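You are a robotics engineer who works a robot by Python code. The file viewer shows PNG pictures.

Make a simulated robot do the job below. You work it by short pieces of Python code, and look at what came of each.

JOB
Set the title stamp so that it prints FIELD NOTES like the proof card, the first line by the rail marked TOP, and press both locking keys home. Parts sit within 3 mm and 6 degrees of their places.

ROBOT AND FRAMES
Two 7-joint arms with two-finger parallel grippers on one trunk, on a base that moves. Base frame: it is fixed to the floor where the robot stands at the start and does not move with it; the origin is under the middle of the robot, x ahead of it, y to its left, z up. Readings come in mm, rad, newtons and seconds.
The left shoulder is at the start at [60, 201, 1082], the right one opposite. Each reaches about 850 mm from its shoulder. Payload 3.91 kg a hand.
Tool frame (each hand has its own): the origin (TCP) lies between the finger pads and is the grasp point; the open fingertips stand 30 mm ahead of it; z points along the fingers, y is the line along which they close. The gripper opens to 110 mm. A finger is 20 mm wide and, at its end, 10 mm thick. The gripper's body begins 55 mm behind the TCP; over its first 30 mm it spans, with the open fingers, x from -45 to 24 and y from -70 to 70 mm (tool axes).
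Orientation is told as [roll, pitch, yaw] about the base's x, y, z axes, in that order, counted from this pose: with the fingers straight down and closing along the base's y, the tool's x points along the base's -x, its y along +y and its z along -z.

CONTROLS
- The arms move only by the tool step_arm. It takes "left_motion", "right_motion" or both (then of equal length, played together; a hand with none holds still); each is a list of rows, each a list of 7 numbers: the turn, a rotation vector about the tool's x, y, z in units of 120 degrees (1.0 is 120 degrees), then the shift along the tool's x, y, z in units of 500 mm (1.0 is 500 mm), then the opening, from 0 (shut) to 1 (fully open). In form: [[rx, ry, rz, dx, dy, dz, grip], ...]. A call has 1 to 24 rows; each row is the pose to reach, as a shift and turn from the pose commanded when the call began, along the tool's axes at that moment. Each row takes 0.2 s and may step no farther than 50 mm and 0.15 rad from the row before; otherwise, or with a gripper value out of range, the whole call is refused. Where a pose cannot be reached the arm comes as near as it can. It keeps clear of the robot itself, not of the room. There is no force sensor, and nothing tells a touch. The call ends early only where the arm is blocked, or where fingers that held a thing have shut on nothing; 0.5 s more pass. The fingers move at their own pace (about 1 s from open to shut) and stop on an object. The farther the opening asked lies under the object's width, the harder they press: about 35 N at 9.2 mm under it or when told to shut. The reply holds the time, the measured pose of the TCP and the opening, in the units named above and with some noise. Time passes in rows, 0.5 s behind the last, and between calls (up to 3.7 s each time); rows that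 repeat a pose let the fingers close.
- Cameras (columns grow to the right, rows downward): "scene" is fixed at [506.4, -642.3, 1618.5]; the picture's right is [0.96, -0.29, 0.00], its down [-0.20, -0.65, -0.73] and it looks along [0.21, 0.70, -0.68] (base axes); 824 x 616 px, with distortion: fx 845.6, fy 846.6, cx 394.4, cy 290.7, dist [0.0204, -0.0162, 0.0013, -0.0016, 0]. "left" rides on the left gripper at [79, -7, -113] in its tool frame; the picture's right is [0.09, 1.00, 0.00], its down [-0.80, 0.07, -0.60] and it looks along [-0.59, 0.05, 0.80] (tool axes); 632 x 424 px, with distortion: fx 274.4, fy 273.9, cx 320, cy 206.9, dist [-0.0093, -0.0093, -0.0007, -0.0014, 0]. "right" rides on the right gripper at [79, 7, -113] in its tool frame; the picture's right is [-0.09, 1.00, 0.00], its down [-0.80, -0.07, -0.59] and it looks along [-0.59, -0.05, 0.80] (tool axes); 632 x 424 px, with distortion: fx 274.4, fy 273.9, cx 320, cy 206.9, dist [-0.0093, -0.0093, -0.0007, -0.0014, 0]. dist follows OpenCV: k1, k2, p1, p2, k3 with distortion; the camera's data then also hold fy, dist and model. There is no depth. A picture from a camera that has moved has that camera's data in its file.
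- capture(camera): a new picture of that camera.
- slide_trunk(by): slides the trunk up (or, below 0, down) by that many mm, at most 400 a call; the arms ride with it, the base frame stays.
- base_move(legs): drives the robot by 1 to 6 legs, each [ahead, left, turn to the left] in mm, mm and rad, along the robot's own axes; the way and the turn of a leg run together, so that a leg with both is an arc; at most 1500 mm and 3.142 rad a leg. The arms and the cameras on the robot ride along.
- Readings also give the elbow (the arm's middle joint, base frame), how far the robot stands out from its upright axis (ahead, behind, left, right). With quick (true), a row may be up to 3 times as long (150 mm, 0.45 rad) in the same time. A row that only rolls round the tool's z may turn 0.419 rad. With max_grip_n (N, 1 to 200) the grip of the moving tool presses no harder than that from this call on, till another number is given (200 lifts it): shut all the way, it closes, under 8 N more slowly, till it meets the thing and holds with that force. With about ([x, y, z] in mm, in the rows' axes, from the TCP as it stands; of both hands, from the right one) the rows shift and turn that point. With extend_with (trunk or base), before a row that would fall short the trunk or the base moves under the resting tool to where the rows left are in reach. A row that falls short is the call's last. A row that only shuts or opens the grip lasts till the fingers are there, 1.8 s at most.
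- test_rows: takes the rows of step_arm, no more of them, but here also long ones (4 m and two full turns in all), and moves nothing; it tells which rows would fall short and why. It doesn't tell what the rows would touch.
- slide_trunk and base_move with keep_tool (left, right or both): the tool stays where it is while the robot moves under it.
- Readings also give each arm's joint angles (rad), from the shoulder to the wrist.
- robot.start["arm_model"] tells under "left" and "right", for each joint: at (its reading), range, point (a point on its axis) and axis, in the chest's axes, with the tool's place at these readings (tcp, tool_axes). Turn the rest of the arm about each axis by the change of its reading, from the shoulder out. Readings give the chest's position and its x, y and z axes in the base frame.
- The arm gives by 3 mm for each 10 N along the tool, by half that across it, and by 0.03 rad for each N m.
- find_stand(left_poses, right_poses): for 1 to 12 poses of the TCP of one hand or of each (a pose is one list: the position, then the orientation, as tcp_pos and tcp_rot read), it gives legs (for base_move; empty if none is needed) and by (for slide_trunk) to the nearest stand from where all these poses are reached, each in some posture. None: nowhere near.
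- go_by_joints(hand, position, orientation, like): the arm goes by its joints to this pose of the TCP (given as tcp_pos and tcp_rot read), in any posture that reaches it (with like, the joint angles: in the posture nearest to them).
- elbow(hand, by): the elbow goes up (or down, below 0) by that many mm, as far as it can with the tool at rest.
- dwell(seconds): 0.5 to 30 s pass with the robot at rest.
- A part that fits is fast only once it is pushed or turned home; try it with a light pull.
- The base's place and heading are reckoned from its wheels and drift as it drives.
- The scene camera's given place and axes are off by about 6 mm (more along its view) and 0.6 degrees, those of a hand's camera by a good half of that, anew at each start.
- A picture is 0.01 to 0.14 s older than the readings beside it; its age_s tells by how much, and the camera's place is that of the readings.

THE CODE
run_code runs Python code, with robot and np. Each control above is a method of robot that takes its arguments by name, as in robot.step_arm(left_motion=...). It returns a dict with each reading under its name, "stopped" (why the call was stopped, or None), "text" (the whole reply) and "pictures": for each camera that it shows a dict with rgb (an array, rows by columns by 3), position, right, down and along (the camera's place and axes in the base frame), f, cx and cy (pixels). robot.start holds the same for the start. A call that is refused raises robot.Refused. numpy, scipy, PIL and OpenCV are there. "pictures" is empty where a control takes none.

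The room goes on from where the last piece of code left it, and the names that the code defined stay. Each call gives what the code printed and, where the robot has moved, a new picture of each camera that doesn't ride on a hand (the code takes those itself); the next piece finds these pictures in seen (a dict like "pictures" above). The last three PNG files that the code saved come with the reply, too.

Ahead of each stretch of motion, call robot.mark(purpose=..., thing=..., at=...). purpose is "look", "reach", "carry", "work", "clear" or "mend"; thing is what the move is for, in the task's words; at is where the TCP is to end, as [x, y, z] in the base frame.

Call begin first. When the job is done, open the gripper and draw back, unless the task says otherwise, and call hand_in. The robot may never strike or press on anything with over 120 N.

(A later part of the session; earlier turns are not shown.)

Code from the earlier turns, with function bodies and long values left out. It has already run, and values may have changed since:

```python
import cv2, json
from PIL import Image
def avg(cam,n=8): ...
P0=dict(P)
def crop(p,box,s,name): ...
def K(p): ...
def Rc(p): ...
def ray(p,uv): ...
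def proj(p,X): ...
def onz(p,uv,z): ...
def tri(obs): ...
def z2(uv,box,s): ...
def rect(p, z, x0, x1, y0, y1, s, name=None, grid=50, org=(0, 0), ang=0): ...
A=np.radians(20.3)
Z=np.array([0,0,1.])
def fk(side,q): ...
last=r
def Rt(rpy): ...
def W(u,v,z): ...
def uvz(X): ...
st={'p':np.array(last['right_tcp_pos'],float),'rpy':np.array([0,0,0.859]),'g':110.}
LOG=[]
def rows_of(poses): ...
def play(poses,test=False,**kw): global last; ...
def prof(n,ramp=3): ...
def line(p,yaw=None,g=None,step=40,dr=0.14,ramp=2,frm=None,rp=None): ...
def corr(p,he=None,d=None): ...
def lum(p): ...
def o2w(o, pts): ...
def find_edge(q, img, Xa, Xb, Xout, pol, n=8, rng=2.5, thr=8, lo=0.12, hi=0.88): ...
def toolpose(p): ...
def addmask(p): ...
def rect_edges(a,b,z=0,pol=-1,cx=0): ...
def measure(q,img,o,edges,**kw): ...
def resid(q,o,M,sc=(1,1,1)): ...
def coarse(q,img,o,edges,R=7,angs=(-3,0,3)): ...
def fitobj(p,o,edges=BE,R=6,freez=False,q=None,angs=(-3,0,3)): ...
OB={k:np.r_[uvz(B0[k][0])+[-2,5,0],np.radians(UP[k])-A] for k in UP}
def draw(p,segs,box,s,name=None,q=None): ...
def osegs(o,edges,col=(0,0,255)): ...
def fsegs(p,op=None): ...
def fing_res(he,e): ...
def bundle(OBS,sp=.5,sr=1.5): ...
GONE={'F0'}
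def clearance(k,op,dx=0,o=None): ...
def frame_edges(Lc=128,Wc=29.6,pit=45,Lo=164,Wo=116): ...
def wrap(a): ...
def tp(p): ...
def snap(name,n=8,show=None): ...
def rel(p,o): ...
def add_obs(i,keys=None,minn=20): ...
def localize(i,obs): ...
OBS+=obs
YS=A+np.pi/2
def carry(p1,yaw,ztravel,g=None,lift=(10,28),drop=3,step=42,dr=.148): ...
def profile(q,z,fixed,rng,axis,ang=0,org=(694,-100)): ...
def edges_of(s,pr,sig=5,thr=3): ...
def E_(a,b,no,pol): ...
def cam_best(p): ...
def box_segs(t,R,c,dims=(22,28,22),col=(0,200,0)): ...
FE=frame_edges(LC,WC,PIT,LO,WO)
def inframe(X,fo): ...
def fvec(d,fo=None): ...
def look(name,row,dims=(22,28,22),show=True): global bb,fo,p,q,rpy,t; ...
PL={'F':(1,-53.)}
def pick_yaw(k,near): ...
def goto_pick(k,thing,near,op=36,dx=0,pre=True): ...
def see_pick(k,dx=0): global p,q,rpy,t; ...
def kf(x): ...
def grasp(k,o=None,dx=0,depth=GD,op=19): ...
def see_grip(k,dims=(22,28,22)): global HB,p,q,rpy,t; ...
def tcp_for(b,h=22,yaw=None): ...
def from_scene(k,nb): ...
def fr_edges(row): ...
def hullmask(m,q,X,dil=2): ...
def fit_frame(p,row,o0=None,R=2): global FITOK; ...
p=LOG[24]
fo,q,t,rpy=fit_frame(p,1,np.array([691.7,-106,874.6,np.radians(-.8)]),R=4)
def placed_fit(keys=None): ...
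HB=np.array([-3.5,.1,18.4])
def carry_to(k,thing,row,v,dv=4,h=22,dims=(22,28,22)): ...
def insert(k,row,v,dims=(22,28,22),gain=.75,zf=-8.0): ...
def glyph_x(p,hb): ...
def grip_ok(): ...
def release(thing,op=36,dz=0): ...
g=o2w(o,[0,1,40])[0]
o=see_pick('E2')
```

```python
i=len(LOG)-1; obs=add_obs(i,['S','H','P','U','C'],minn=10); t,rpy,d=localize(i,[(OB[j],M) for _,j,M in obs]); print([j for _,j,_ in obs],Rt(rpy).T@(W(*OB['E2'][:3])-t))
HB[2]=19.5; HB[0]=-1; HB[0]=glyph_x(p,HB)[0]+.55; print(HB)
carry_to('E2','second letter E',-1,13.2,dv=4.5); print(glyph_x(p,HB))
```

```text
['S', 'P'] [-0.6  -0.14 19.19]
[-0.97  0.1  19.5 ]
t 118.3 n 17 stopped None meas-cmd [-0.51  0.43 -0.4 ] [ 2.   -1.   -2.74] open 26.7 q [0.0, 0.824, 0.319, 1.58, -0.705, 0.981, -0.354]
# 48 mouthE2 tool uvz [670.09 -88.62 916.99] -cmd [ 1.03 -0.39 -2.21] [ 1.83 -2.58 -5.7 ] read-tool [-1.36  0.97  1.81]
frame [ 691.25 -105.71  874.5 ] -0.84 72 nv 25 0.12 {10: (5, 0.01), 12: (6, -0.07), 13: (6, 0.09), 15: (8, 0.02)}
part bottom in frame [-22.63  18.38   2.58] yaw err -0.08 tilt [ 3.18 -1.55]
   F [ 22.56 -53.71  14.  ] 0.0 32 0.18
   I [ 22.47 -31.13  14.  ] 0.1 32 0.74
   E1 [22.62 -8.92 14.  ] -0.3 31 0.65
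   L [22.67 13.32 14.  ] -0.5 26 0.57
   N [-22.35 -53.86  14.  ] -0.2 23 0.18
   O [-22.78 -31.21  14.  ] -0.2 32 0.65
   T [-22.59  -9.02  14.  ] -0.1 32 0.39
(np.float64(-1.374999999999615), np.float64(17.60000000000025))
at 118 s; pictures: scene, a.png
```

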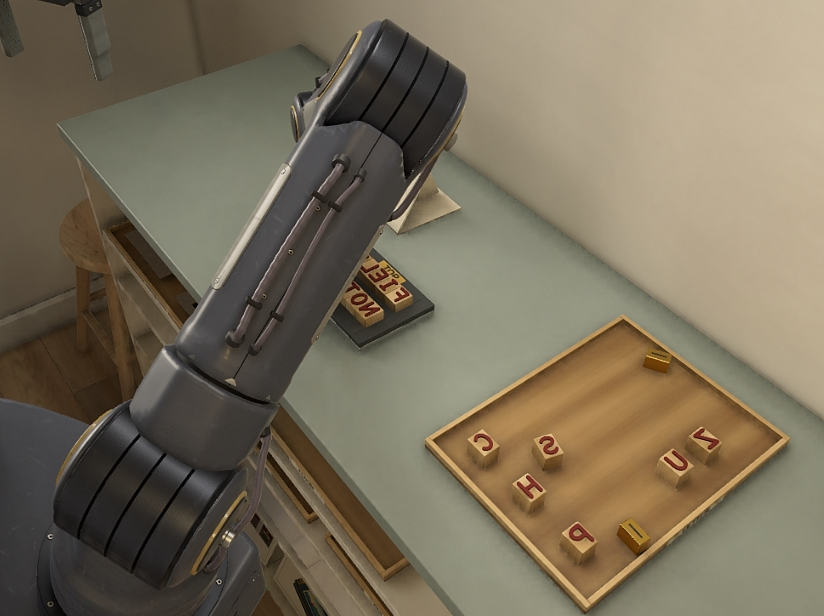

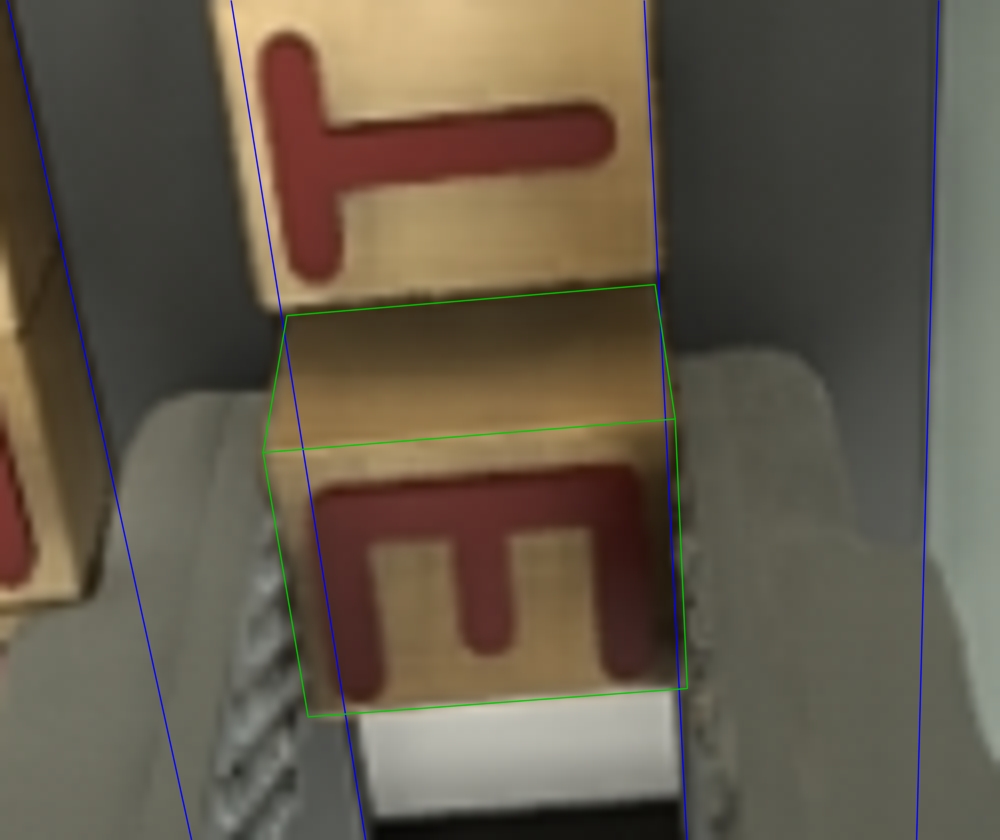

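```python
HB=np.array([-.75,.1,19.3])
ok=insert('E2',-1,13.15,gain=.7,zf=-8.2)
```

```text
t 119.2 n 3 stopped None meas-cmd [-0.33 -0.61  0.98] [ 2.   -1.   -3.61] open 26.7 q [0.003, 0.833, 0.314, 1.581, -0.712, 0.969, -0.354]
# 49 inE2 tool uvz [670.4  -90.41 913.67] -cmd [ 1.22 -2.18  0.05] [ 1.83 -2.33 -3.99] read-tool [-1.74  1.72  0.93]
frame [ 690.77 -106.07  874.91] -0.81 65 nv 19 0.11 {12: (6, -0.07), 13: (5, 0.04), 15: (8, 0.07)}
part bottom in frame [-22.05  17.7   -2.14] yaw err -0.06 tilt [ 3.18 -1.46]
t 120.1 n 3 stopped None meas-cmd [-0.13 -0.15 -0.86] [ 2.   -1.   -3.61] open 26.7 q [0.012, 0.836, 0.307, 1.593, -0.719, 0.949, -0.354]
# 50 seatE2 tool uvz [670.98 -95.   907.13] -cmd [ 2.1  -2.22 -0.43] [ 1.92 -0.52 -3.72] read-tool [-2.27  2.13 -0.43]
frame [ 690.77 -105.95  874.51] -0.87 61 nv 18 0.12 {12: (5, -0.03), 13: (5, 0.1), 15: (8, -0.03)}
part bottom in frame [-21.97  13.14  -8.72] yaw err 0.0 tilt [ 3.21 -0.83]
   F [ 22.56 -53.87  14.  ] -0.1 32 0.17
   I [ 22.44 -31.22  14.  ] -0.1 32 0.72
   E1 [22.61 -9.05 14.  ] -0.6 31 0.63
   L [22.54 13.4  14.  ] -1.1 19 0.47
   N [-22.33 -53.94  14.  ] -0.1 32 0.19
   O [-22.78 -31.18  14.  ] -0.2 31 0.63
   T [-22.65  -8.92  14.  ] -0.2 23 0.62
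at 120 s; pictures: scene, a.png
```

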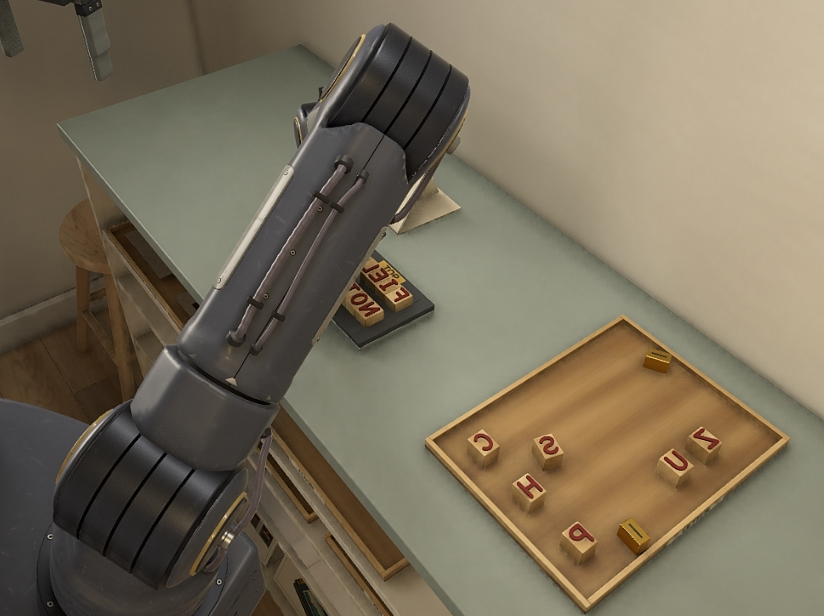

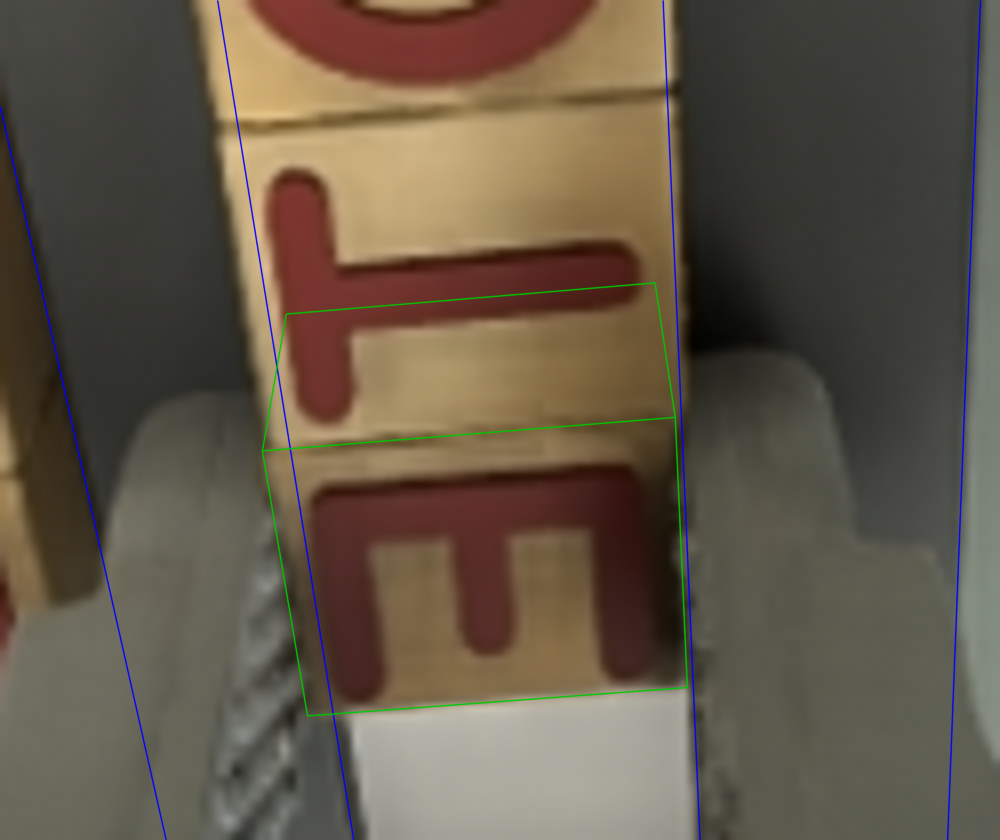

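```python
ims=[]
for i,k in((46,'S'),(47,'S'),(26,'O'),(15,'N'),(3,'I')):
    t_,r_,d_=localize(i,[(OB[j],M) for _,j,M in (add_obs(i,['S','H','P','U','C','Z'],minn=10))]) if i in(46,47) else localize(i,[(OB[j],M) for ii,j,M in OBS if ii==i])
    q_=corr(LOG[i],None,d_); o=OB[k]; c=W(*o[:3])
    im=rect(q_,o[2]+1.5,-16,16,-13,13,12,None,0,org=c[:2],ang=o[3]+A)
    f=im.astype(float); m=np.clip((.75-f[...,1]/(f[...,0]+1))/.3,0,1)
    ov=(np.dstack([m,m[::-1,::-1],m[::-1,::-1]])*255).astype(np.uint8)
    ims.append(np.vstack([im,ov]))
Image.fromarray(np.hstack(ims)).save('a.png')
src=np.float32([(354,59),(448,130),(398,233),(314,153)]); Hm=cv2.getPerspectiveTransform(src,np.float32([(0,0),(1000,0),(1000,650),(0,650)]))
Image.fromarray(cv2.warpPerspective(P0['scene']['rgb'],Hm,(1000,650),flags=cv2.INTER_CUBIC)).save('b.png')
```

```text
at 120 s; pictures: a.png, b.png
```

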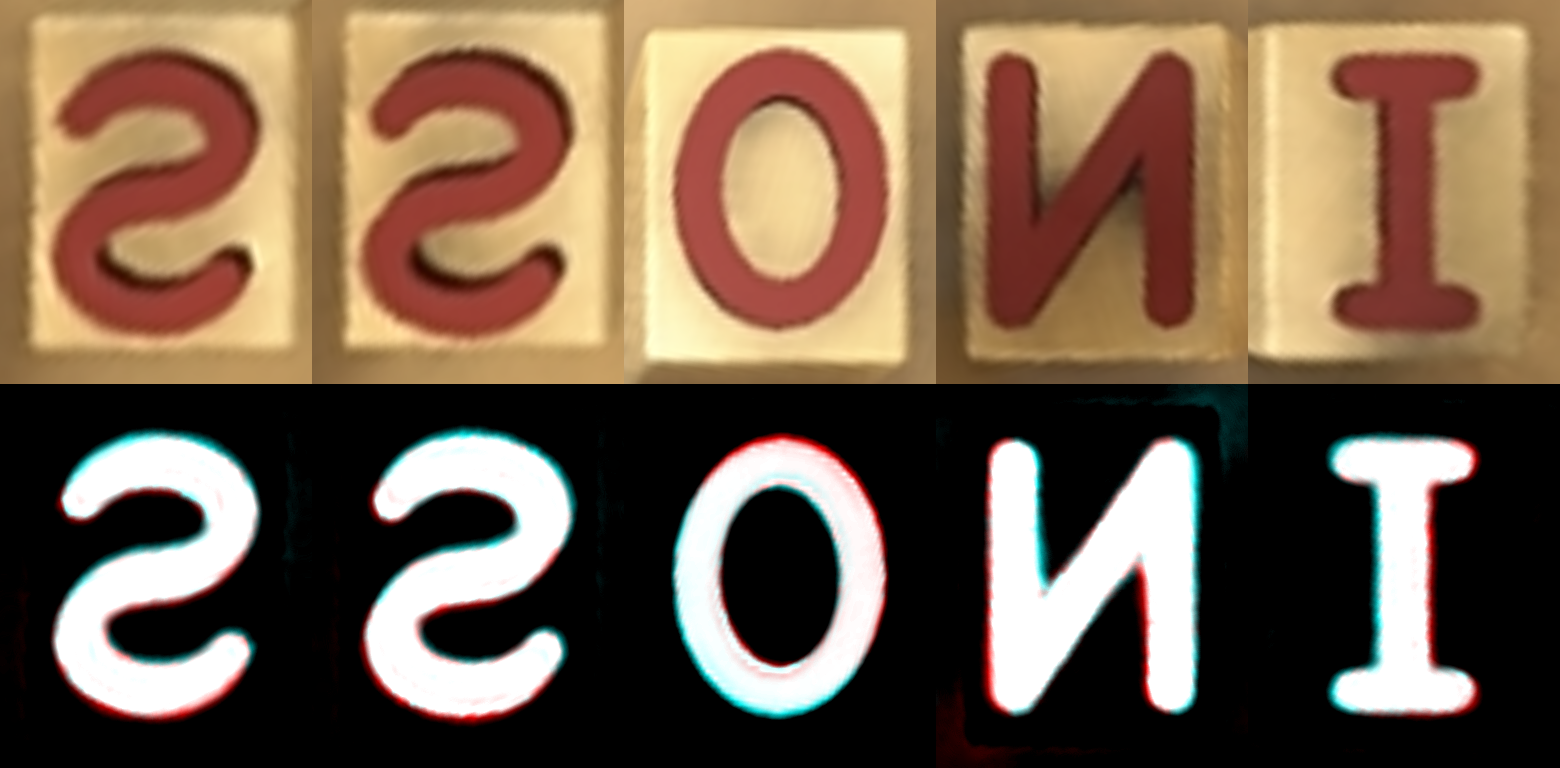

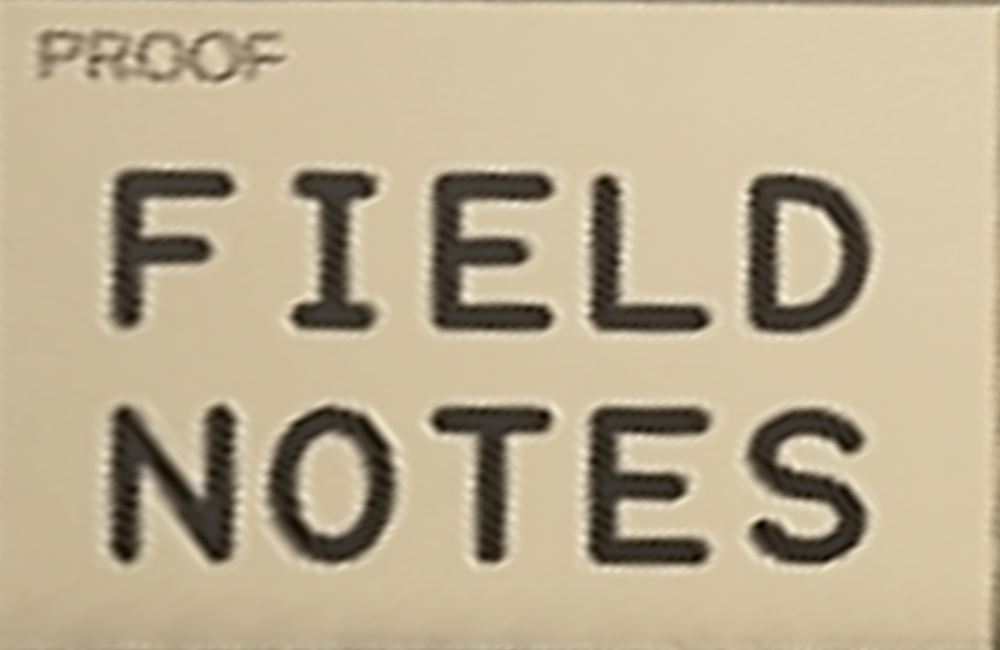

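```python
FR=np.array([691.3,-105.6,874.5,np.radians(-.85)])
o=OB['S']; g=o2w(o,[0,1,40])[0]
ps=carry(g,pick_yaw('S',np.radians(184)),945,st['g'],lift=(8,22)); ps+=line(g-20*Z,frm=ps[-1]); tx=play(ps,test=True); print(tx)
assert 'every row' in tx
play(release('second letter E',33)); goto_pick('S','letter S',np.radians(184),op=36,dx=1.5); o=see_pick('S'); print(clearance('S',37,.6))
```

```text
every row is in reach
t 120.9 n 1 stopped None meas-cmd [ 0.27 -0.35 -0.56] [ 2.   -1.   -3.61] open 33.0 q [0.012, 0.836, 0.307, 1.593, -0.717, 0.951, -0.356]
t 124.6 n 13 stopped None meas-cmd [-1.75 -2.31 -0.17] [-1.   -3.   -8.22] open 35.7 q [1.031, 0.415, 0.559, 1.857, -0.7, 0.866, -2.428]
# 51 preS tool uvz [ 703.83 -439.26  924.39] -cmd [ 0.34 -0.98 -0.68] [-1.05  0.17 -6.44] read-tool [-2.79 -0.58  0.51]
used ['P'] vis-cmd [ 0.56 -1.9  -0.94] target shift [-1.5  1.5  0.   0. ] 5 9 in tool [-1.48 -2.65 39.06]
{}
at 125 s; pictures: scene, a.png
```

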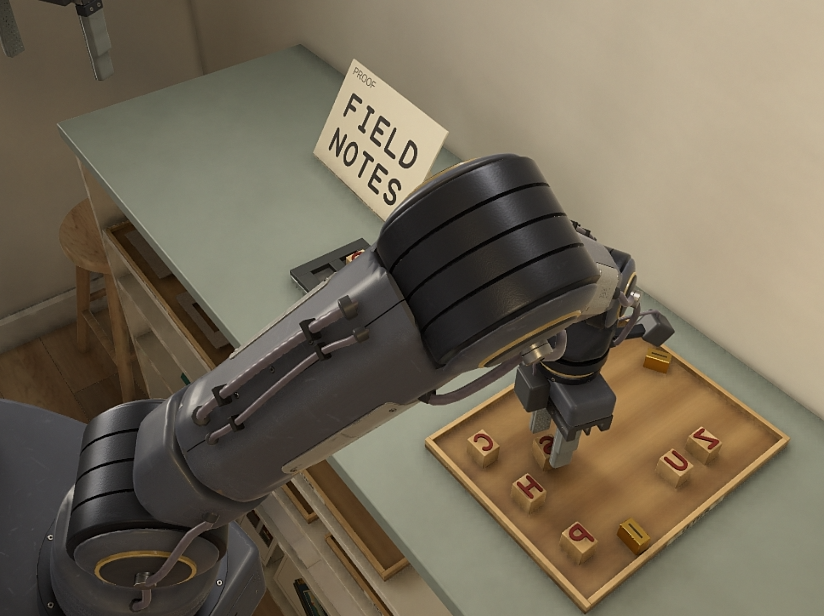

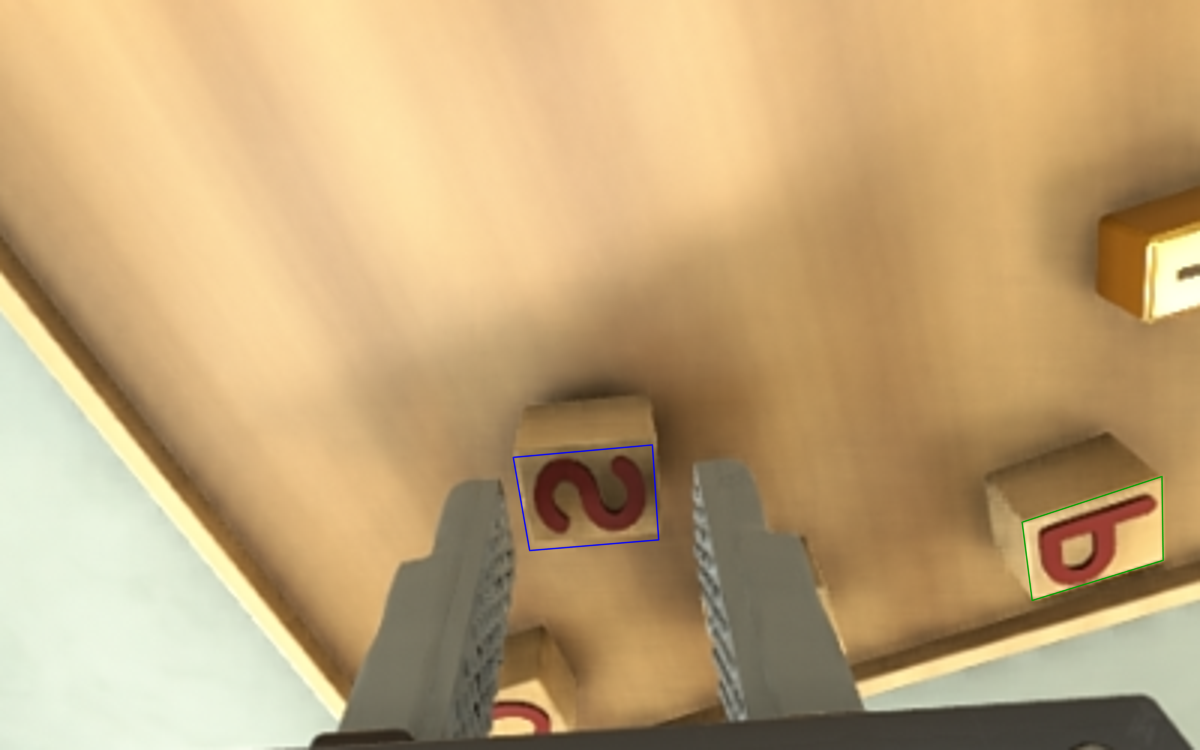

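```python
def see_grip(k,dims=(22,28,22)):
    global p,t,rpy,q,HB
    p=snap('grip'+k); i=len(LOG)-1
    obs=add_obs(i,[j for j in OB if j!=k],minn=14)
    if len(obs)>=1: t,rpy,d=localize(i,[(OB[j],M) for _,j,M in obs]); q=corr(p,None,d)
    else: q,t,rpy=cam_best(p)
    c=Rt(rpy).T@(W(*OB[k][:3])-t); print([j for _,j,_ in obs],'expected in tool',c); HB=np.array([c[0],.1,c[2]])
    draw(p,box_segs(t,Rt(rpy),HB,dims),(260,110,385,215),8,'b.png',q=q)
grasp('S',dx=1,depth=10.2); see_grip('S')
if grip_ok(): carry_to('S','letter S',-1,35.3,dv=4.5)
```

```text
t 126.5 n 5 stopped None meas-cmd [-0.94 -1.1   0.57] [-2.  -5.   0.3] open 26.7 q [1.014, 0.463, 0.532, 1.861, -0.742, 0.829, -2.402]
# 52 gripS tool uvz [ 705.45 -437.1   905.49] -cmd [1.82 0.18 0.05] [-1.81 -6.09 -1.59] read-tool [-3.08 -0.88  0.51]
['P'] expected in tool [ 0.09  0.84 20.06]
glyph 0.039745482989244296 17.70000000000025 [ 0.09  0.1  20.06]
t 130.5 n 15 stopped None meas-cmd [ 0.87 -0.57 -1.36] [4.   4.   2.74] open 26.7 q [-0.031, 0.869, 0.332, 1.515, -0.71, 1.019, -0.342]
# 53 mouthS tool uvz [671.26 -67.28 918.45] -cmd [ 2.16 -1.86 -1.31] [3.43 1.62 3.03] read-tool [-1.55  1.02 -0.05]
frame [ 691.99 -105.04  874.24] -0.89 61 nv 20 0.14 {10: (5, -0.12), 11: (1, -0.0), 12: (7, -0.06), 13: (7, 0.16)}
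part bottom in frame [-23.09  38.35   2.59] yaw err 0.37 tilt [5.03 3.17]
   I [ 22.43 -31.76  14.  ] -0.2 24 0.32
   E1 [22.64 -9.09 14.  ] -1.1 32 0.72
   L [22.7  13.06 14.  ] -0.8 31 0.56
   D [22.29 35.77 14.  ] 0.3 26 0.22
   O [-22.8  -31.69  14.  ] 0.0 26 0.53
   T [-22.61  -9.01  14.  ] 0.1 31 0.68
   E2 [-22.07  13.09  14.  ] -0.1 32 0.41
at 131 s; pictures: scene, b.png, a.png
```

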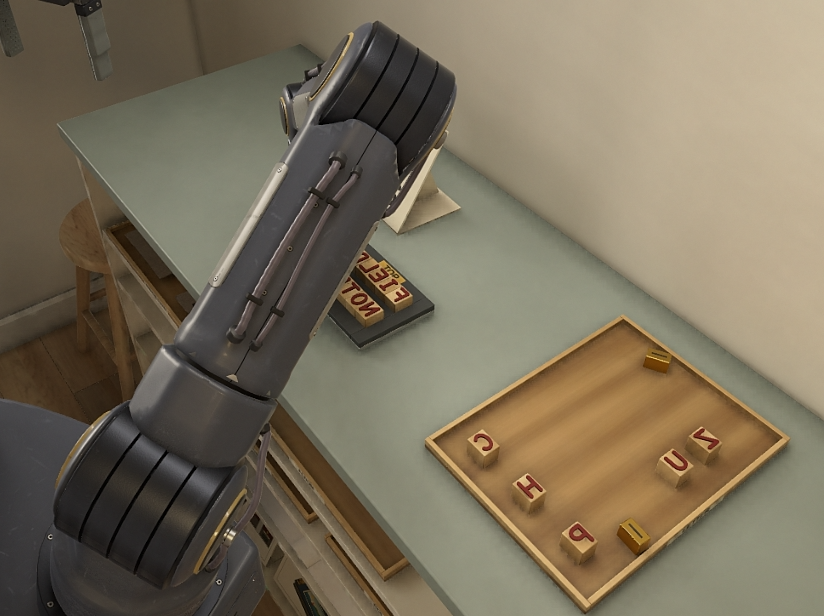

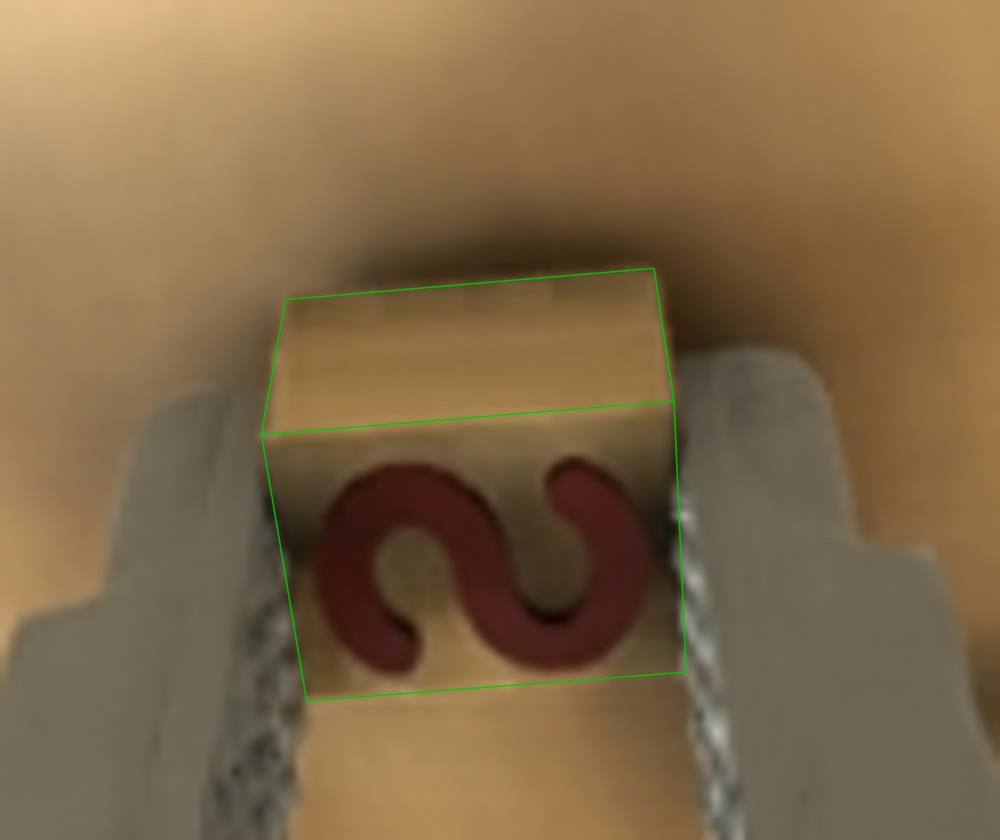

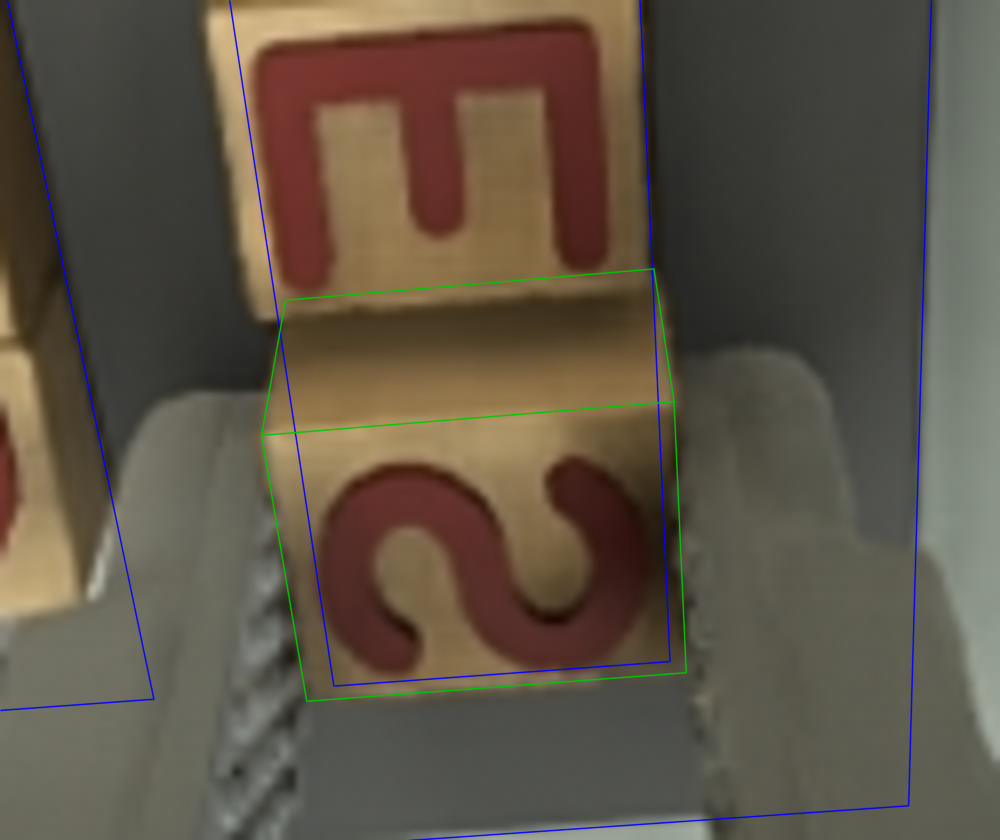

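```python
ok=insert('S',-1,35.2,gain=.7,zf=-8.2)
```

```text
t 131.4 n 3 stopped None meas-cmd [-1.36 -0.52  0.43] [ 5.    2.   -0.39] open 26.7 q [-0.033, 0.88, 0.325, 1.513, -0.712, 1.009, -0.333]
# 54 inS tool uvz [671.47 -67.36 914.56] -cmd [ 1.93 -1.93  0.39] [ 2.91  1.53 -2.1 ] read-tool [-3.38  1.91  0.04]
frame [ 691.21 -105.34  874.73] -0.85 59 nv 18 0.16 {10: (5, -0.22), 11: (1, -0.31), 12: (6, 0.03), 13: (6, 0.09)}
part bottom in frame [-22.85  39.07  -2.35] yaw err -0.1 tilt [5.5  1.84]
t 132.3 n 3 stopped None meas-cmd [-0.11 -0.23 -0.72] [ 5.    2.   -0.39] open 26.7 q [-0.024, 0.883, 0.319, 1.524, -0.717, 0.993, -0.333]
# 55 seatS tool uvz [671.58 -70.11 909.04] -cmd [ 1.92 -0.8   0.72] [ 3.32  1.75 -2.  ] read-tool [-2.1   0.63 -1.44]
frame [ 691.2  -105.37  874.4 ] -0.9 68 nv 26 0.14 {10: (5, -0.08), 11: (1, -0.21), 12: (6, -0.05), 13: (6, 0.24), 15: (8, -0.08)}
part bottom in frame [-22.14  35.37  -8.32] yaw err -0.05 tilt [5.65 1.91]
   I [ 22.45 -31.31  14.  ] 0.2 32 0.73
   E1 [22.55 -9.19 14.  ] -0.6 31 0.59
   L [22.67 13.06 14.  ] -0.3 32 0.61
   D [22.24 35.71 14.  ] 0.0 19 0.18
   O [-22.74 -31.3   14.  ] 0.0 27 0.56
   T [-22.54  -9.33  14.  ] -0.2 31 0.61
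   E2 [-22.11  12.74  14.  ] 0.5 27 0.56
at 132 s; pictures: scene, a.png
```

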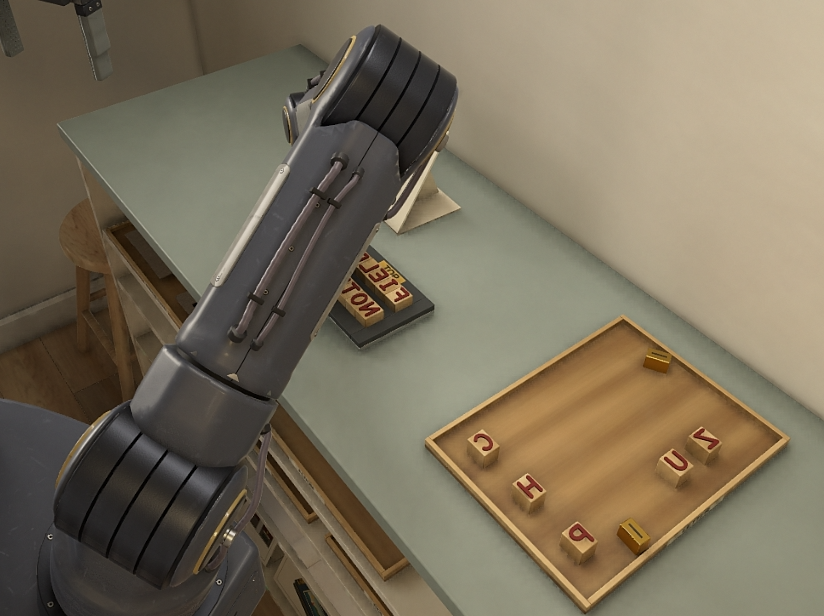

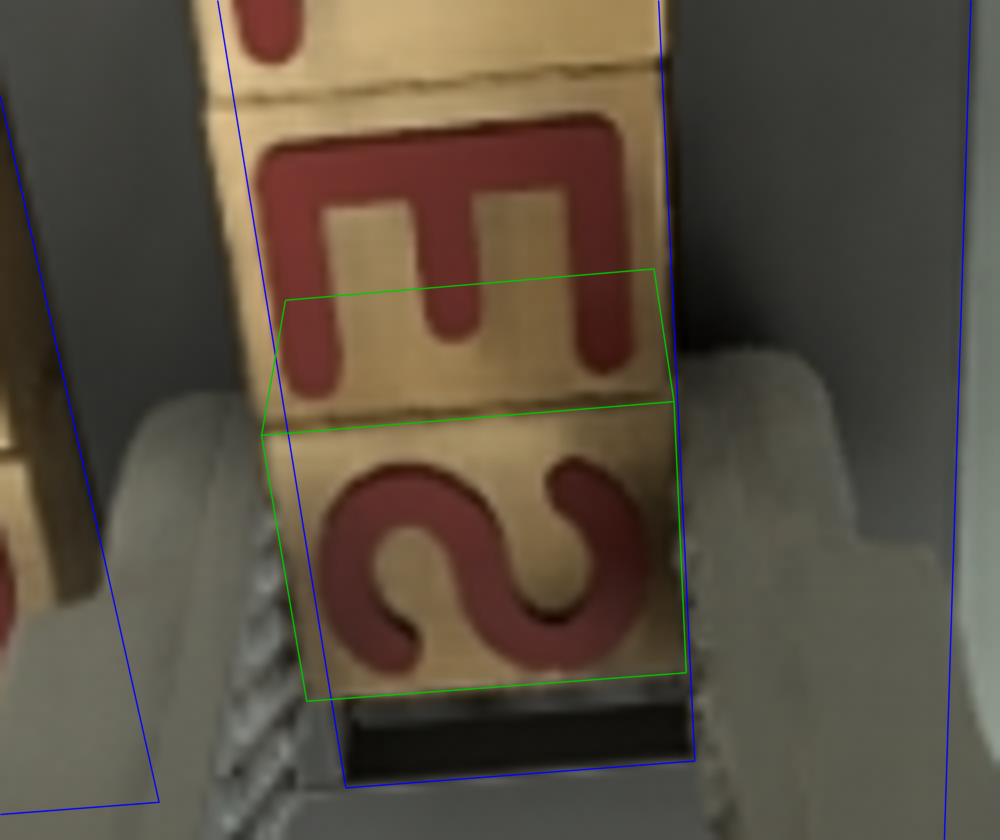

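```python
PL.update({'D':(1,35.7),'L':(1,13.0),'E1':(1,-9.2),'S':(-1,35.3),'E2':(-1,12.9)})
FR=np.array([691.4,-105.4,874.5,np.radians(-.87)])
OB['K1'][3]-=np.pi; OB['K2'][3]-=np.pi
def slot_fit(q,o):
    s=10; c=W(*o[:3]); im=rect(q,o[2],-12.5,12.5,-6,6,s,None,0,org=c[:2],ang=o[3]+A).astype(float)
    f=im[...,0]; lo=np.percentile(f,3); hi=np.percentile(f,55); m=(f<(lo+hi)/2).astype(np.uint8)
    n,lab,stt,cen=cv2.connectedComponentsWithStats(m)
    j=min([j for j in range(1,n) if stt[j,4]>1500],key=lambda j:np.hypot(*(cen[j]-[60,125])))
    rr,cc=np.where(lab==j); x=12.5-(rr+.5)/s; y=6-(cc+.5)/s; a=np.polyfit(x,y,1)[0]
    print('slot',x.mean().round(2),y.mean().round(2),np.ptp(x).round(1),np.ptp(y).round(1),np.degrees(a).round(1))
    return np.r_[uvz(o2w(o,[x.mean(),y.mean(),0])[0]),o[3]+a]
KE=rect_edges(28,16)
def see_key(k):
    global p,t,rpy,q
    p=snap('pre'+k); i=len(LOG)-1; obs=add_obs(i,minn=14)
    if len(obs)>=1: t,rpy,d=localize(i,[(OB[j],M) for _,j,M in obs]); q=corr(p,None,d)
    else: q,t,rpy=cam_best(p)
    draw(p,osegs(OB[k],KE),(120,0,520,250),3,'a.png',q=q)
    o=slot_fit(q,OB[k]); o=slot_fit(q,o)
    print('used',[j for _,j,_ in obs],'vis-cmd',uvz(t-st['p']),'target shift',(o-OB[k])*[1,1,1,57.3],'in tool',Rt(rpy).T@(W(*o[:3])-t))
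    draw(p,osegs(o,KE)+osegs(o,rect_edges(28,16,-19),(0,200,0)),(260,110,385,215),8,'b.png',q=q); return o
play(release('letter S',33)); goto_pick('K1','first locking key',np.radians(49),op=37,dx=4); o=see_key('K1')
```

```text
t 133.0 n 1 stopped None meas-cmd [ 0.29 -0.53 -0.52] [ 6.    2.   -0.39] open 32.7 q [-0.023, 0.883, 0.319, 1.522, -0.717, 0.995, -0.335]
t 137.0 n 15 stopped None meas-cmd [-0.19 -1.33  0.29] [-2.    3.    0.38] open 36.9 q [0.572, 0.906, 0.145, 0.852, -0.45, 1.246, -0.386]
# 56 preK1 tool uvz [ 909.39 -421.23  922.54] -cmd [ 0.98 -2.39  0.33] [-3.71  5.03 -0.05] read-tool [-1.62  1.21 -0.04]
slot -3.57 0.59 18.2 2.4 0.4
slot -0.04 0.0 18.3 2.5 0.1
used [] vis-cmd [-0.09 -1.01  0.2 ] target shift [-1.25  3.43  0.    0.49] in tool [ 2.68  4.5  40.2 ]
at 137 s; pictures: scene, a.png, b.png
```

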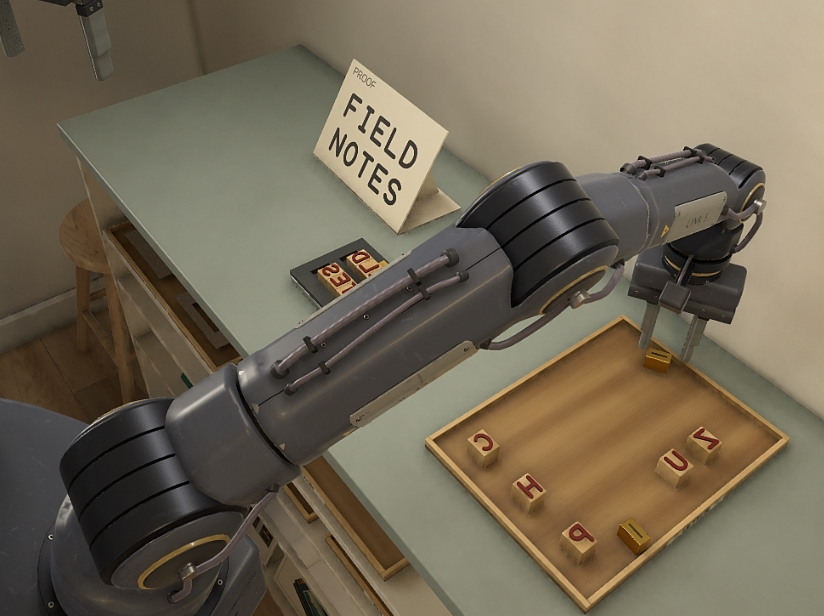

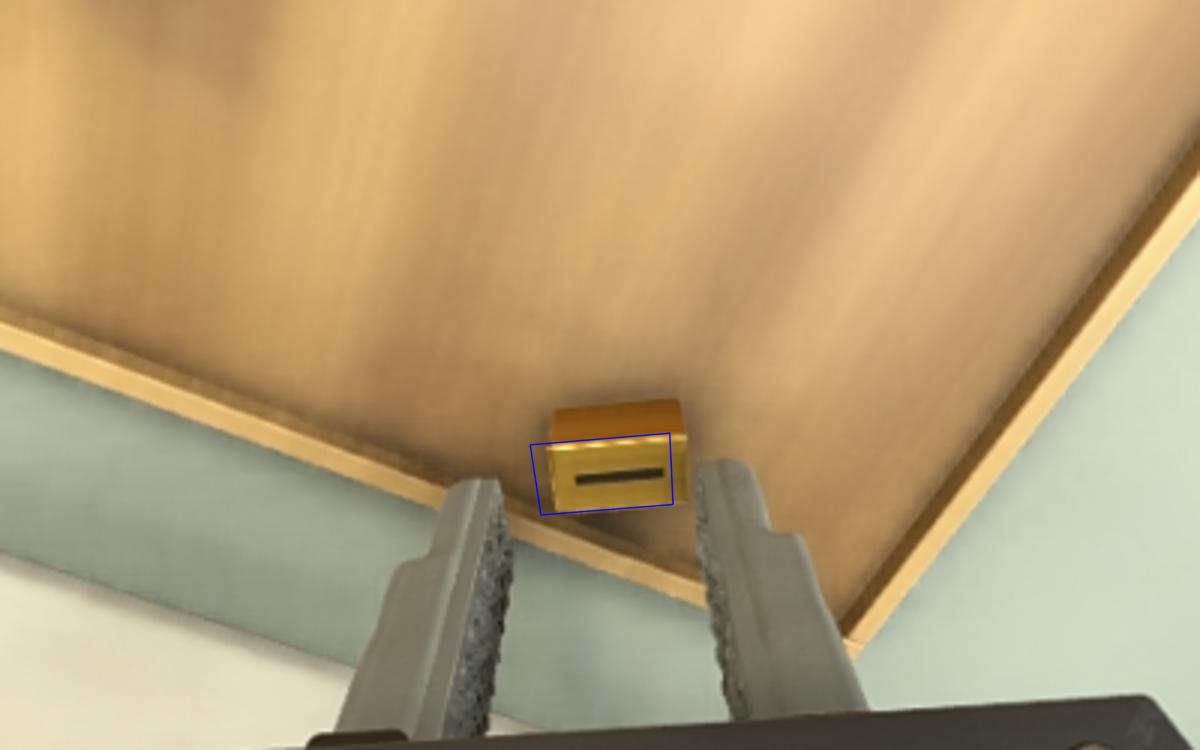

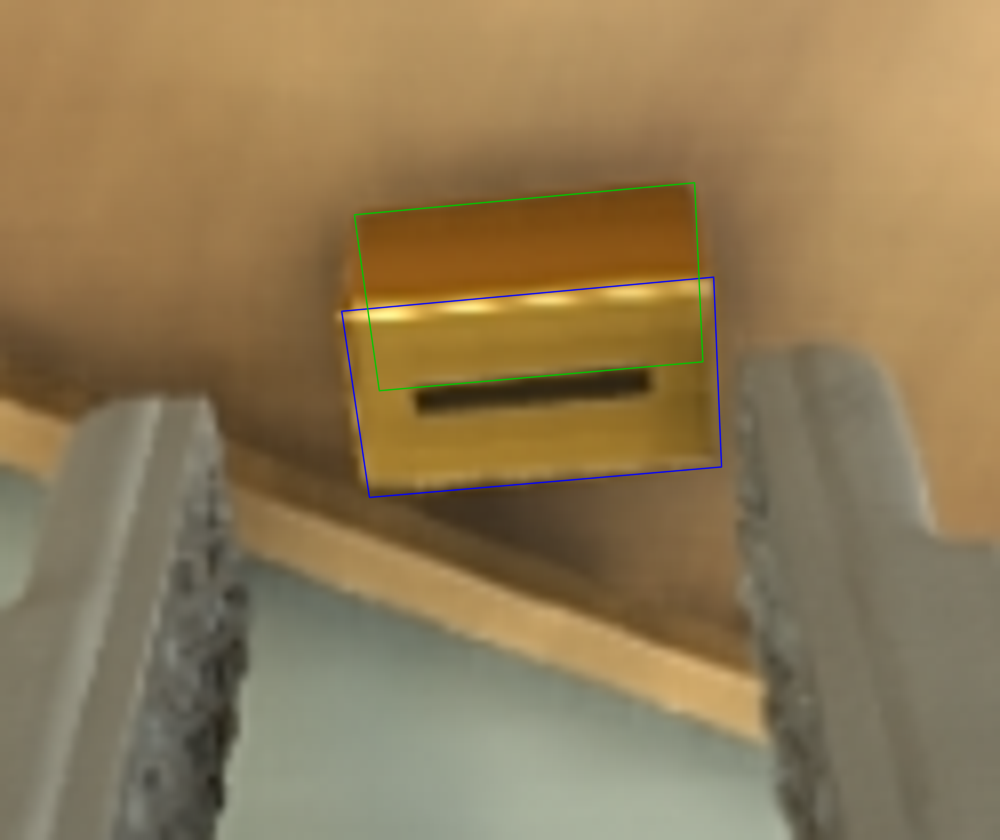

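```python
oK=o.copy(); obs_=[]
for i in (10,11,15,16,20,21,41):
    ob_=[(OB[j],M) for ii,j,M in OBS if ii==i]
    if not ob_:
        G=GONE.copy(); GONE.clear(); ob_=[(OB[j],M) for _,j,M in add_obs(i,['T','N','U','E2','D','P'])]; GONE.update(G)
    t_,r_,d_=localize(i,ob_); q_=corr(LOG[i],None,d_)
    try:
        o_=slot_fit(q_,OB['K1']); o_=slot_fit(q_,o_); print(i,o_[:2],uvz(q_['position'])); obs_.append((q_,proj(q_,W(*o_[:3]))[0]))
    except Exception as e: print(i,'x')
X,res=tri(obs_); print(uvz(X),res)
```

```text
slot -0.8 0.96 18.2 2.4 0.3
slot 0.02 0.0 18.2 2.4 0.1
10 [ 905.36 -419.64] [ 848.8  -526.94 1037.78]
slot -1.15 1.47 18.5 2.4 0.2
slot -0.0 0.0 18.4 2.5 0.0
11 [ 905.63 -419.06] [ 849.44 -525.48 1018.29]
slot -0.66 0.69 18.1 2.3 0.2
slot 0.01 -0.0 18.1 2.3 0.0
15 [ 905.2  -419.89] [ 826.97 -456.44 1037.61]
slot -0.67 0.53 18.1 2.2 0.2
slot 0.01 0.01 18.0 2.2 0.1
16 [ 905.06 -419.95] [ 830.84 -455.85 1017.49]
slot -0.62 0.96 18.3 2.8 0.3
slot -0.01 0.0 18.2 2.7 0.0
20 [ 905.44 -419.77] [ 732.2  -444.04 1038.71]
slot -0.41 0.96 18.1 2.7 0.4
slot 0.01 -0.0 18.1 2.7 0.0
21 [ 905.55 -419.97] [ 730.88 -443.38 1018.61]
slot -0.88 1.1 18.3 2.2 0.5
slot 0.01 0.0 18.3 2.2 0.0
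41 [ 905.45 -419.5 ] [ 859.36 -412.58 1038.38]
[ 905.23 -419.79  882.47] [array([0.1, 0.1]), array([ 0.8, -0.5]), array([-0.2,  0.3]), array([-0.4,  0.5]), array([-0. ,  0.1]), array([0.3, 0.2]), array([-0.5,  0.6])]
at 137 s; pictures: none, as the robot has not moved
```

```python
def key_grasp(o,dx=3.7,depth=7.6):
    g=o2w(o,[0,dx,0])[0]; d=g-t; d[2]=0; p0=st['p'].copy(); r0=st['rpy'].copy(); r0[2]+=wrap(o[3]+YS-rpy[2]); gg=st['g']
    tg=p0+.9*d; tg[2]=882.2+30-depth; dz=tg[2]-p0[2]
    ps=[(p0+.6*d+Z*dz*.15,r0,gg),(p0+.9*d+Z*dz*.45,r0,gg),(p0+.9*d+Z*dz*.8,r0,gg),(tg,r0,gg),(tg,r0,17)]
    play(ps)
KD=(16,28,19)
def key_in_hand(p,z):
    q,t,rpy=cam_best(p); R=Rt(rpy); o=np.r_[uvz(t+R@[HB[0],.1,z]),rpy[2]-YS]
    o=slot_fit(q,o); o=slot_fit(q,o); c=R.T@(W(*o[:3])-t); print('key in tool',c,np.degrees(wrap(o[3]+YS-rpy[2])).round(2)); return c
key_grasp(oK); p=snap('gripK1'); q,t,rpy=cam_best(p)
HB=np.array([3.7,.1,t[2]-882.2-.5]); c=key_in_hand(p,HB[2]-.2); HB[0]=c[0]; HELD=KD
draw(p,box_segs(t,Rt(rpy),HB,KD),(260,110,385,215),8,'a.png',q=q)
```

```text
t 138.9 n 5 stopped None meas-cmd [ 0.77 -2.34 -1.7 ] [0.   1.   1.13] open 26.7 q [0.578, 0.923, 0.141, 0.876, -0.45, 1.204, -0.384]
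# 57 gripK1 tool uvz [ 906.6  -417.12  903.45] -cmd [-0.51 -2.18 -1.15] [ 0.2   3.25 -0.3 ] read-tool [ 0.43 -0.28 -0.55]
slot -0.2 0.44 18.2 2.4 -0.1
slot -0.01 0.01 18.2 2.4 -0.0
key in tool [ 3.25  0.31 20.7 ] -0.07
at 139 s; pictures: scene, a.png
```

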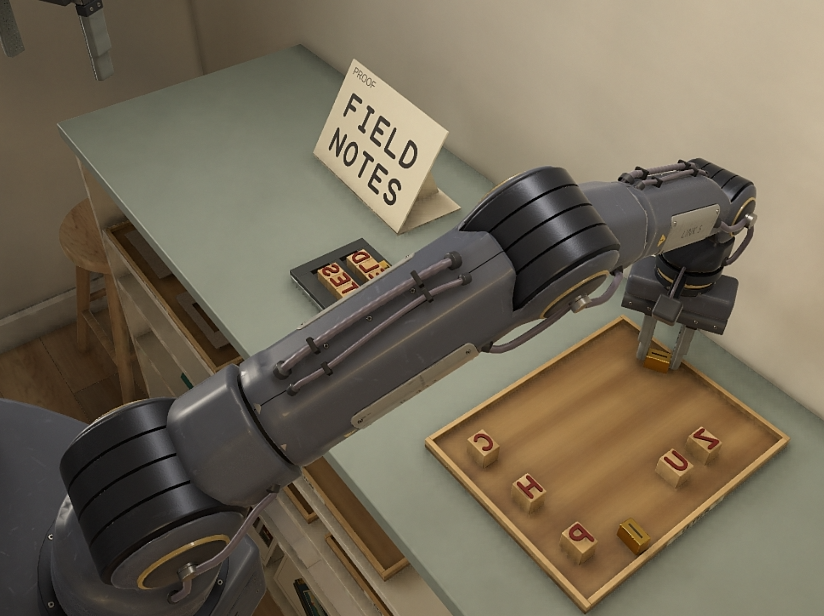

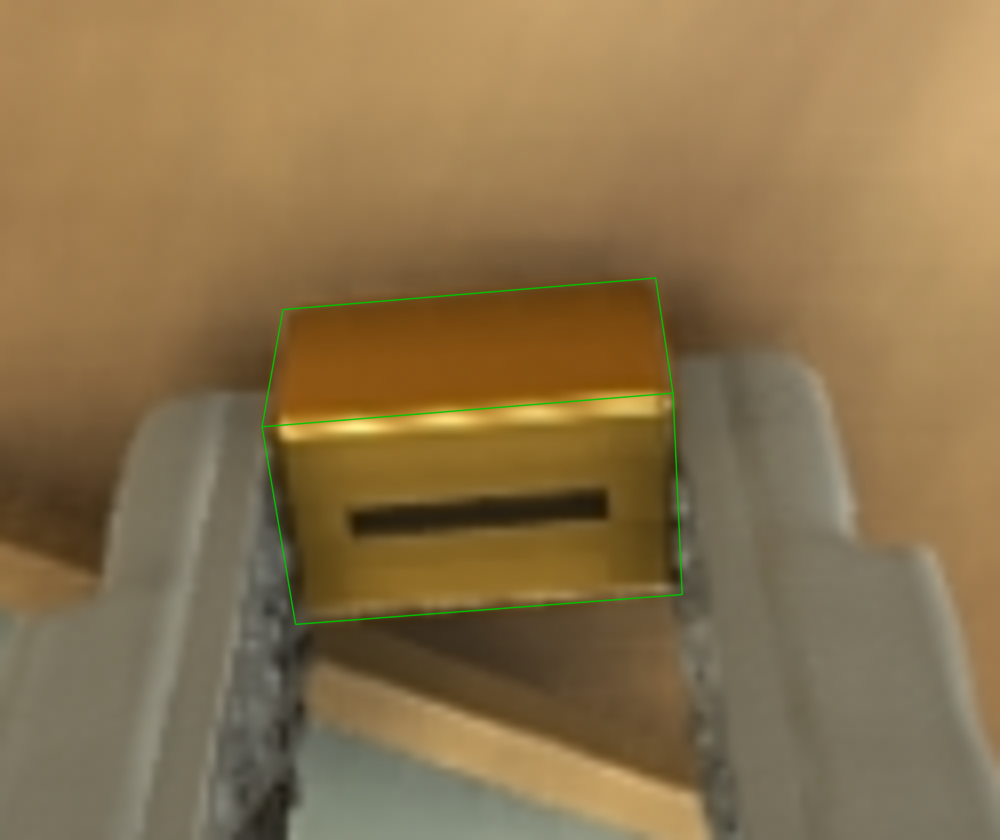

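```python
HB[1]=.2
carry_to('K1','first locking key',1,55.4,dv=2.5,h=19,dims=KD); key_in_hand(p,HB[2]-.2)
draw(p,osegs(fo,FE)+box_segs(t,Rt(rpy),HB,KD),(220,40,490,230),5,'b.png',q=q)
```

```text
t 143.2 n 16 stopped None meas-cmd [ 1.19  0.69 -1.  ] [ 2.   -3.   -4.91] open 26.7 q [-0.028, 0.979, 0.333, 1.276, -0.695, 1.115, -0.442]
# 58 mouthK1 tool uvz [718.77 -46.2  917.76] -cmd [ 4.15 -1.6   0.16] [ 3.12 -1.11 -4.86] read-tool [-2.79  1.84 -1.16]
frame [ 690.62 -105.68  874.5 ] -0.88 57 nv 22 0.23 {10: (6, 0.2), 13: (8, 0.13), 15: (8, -0.44)}
part bottom in frame [24.16 58.1   2.78] yaw err -0.1 tilt [ 3.63 -2.34]
   E1 [22.44 -9.59 14.  ] -0.3 23 0.18
   L [22.59 13.13 14.  ] -0.1 32 0.57
   D [22.83 35.49 14.  ] -0.1 32 0.33
   T [-22.64  -9.62  14.  ] -0.3 21 0.2
   E2 [-22.24  13.07  14.  ] -0.1 32 0.59
   S [-22.55  35.4   14.  ] 0.2 29 0.29
slot -5.79 0.26 21.4 11.9 -2.3
slot -1.96 0.07 21.2 11.9 -0.7
key in tool [ 2.85  7.85 20.73] -3.06
at 143 s; pictures: scene, a.png, b.png
```

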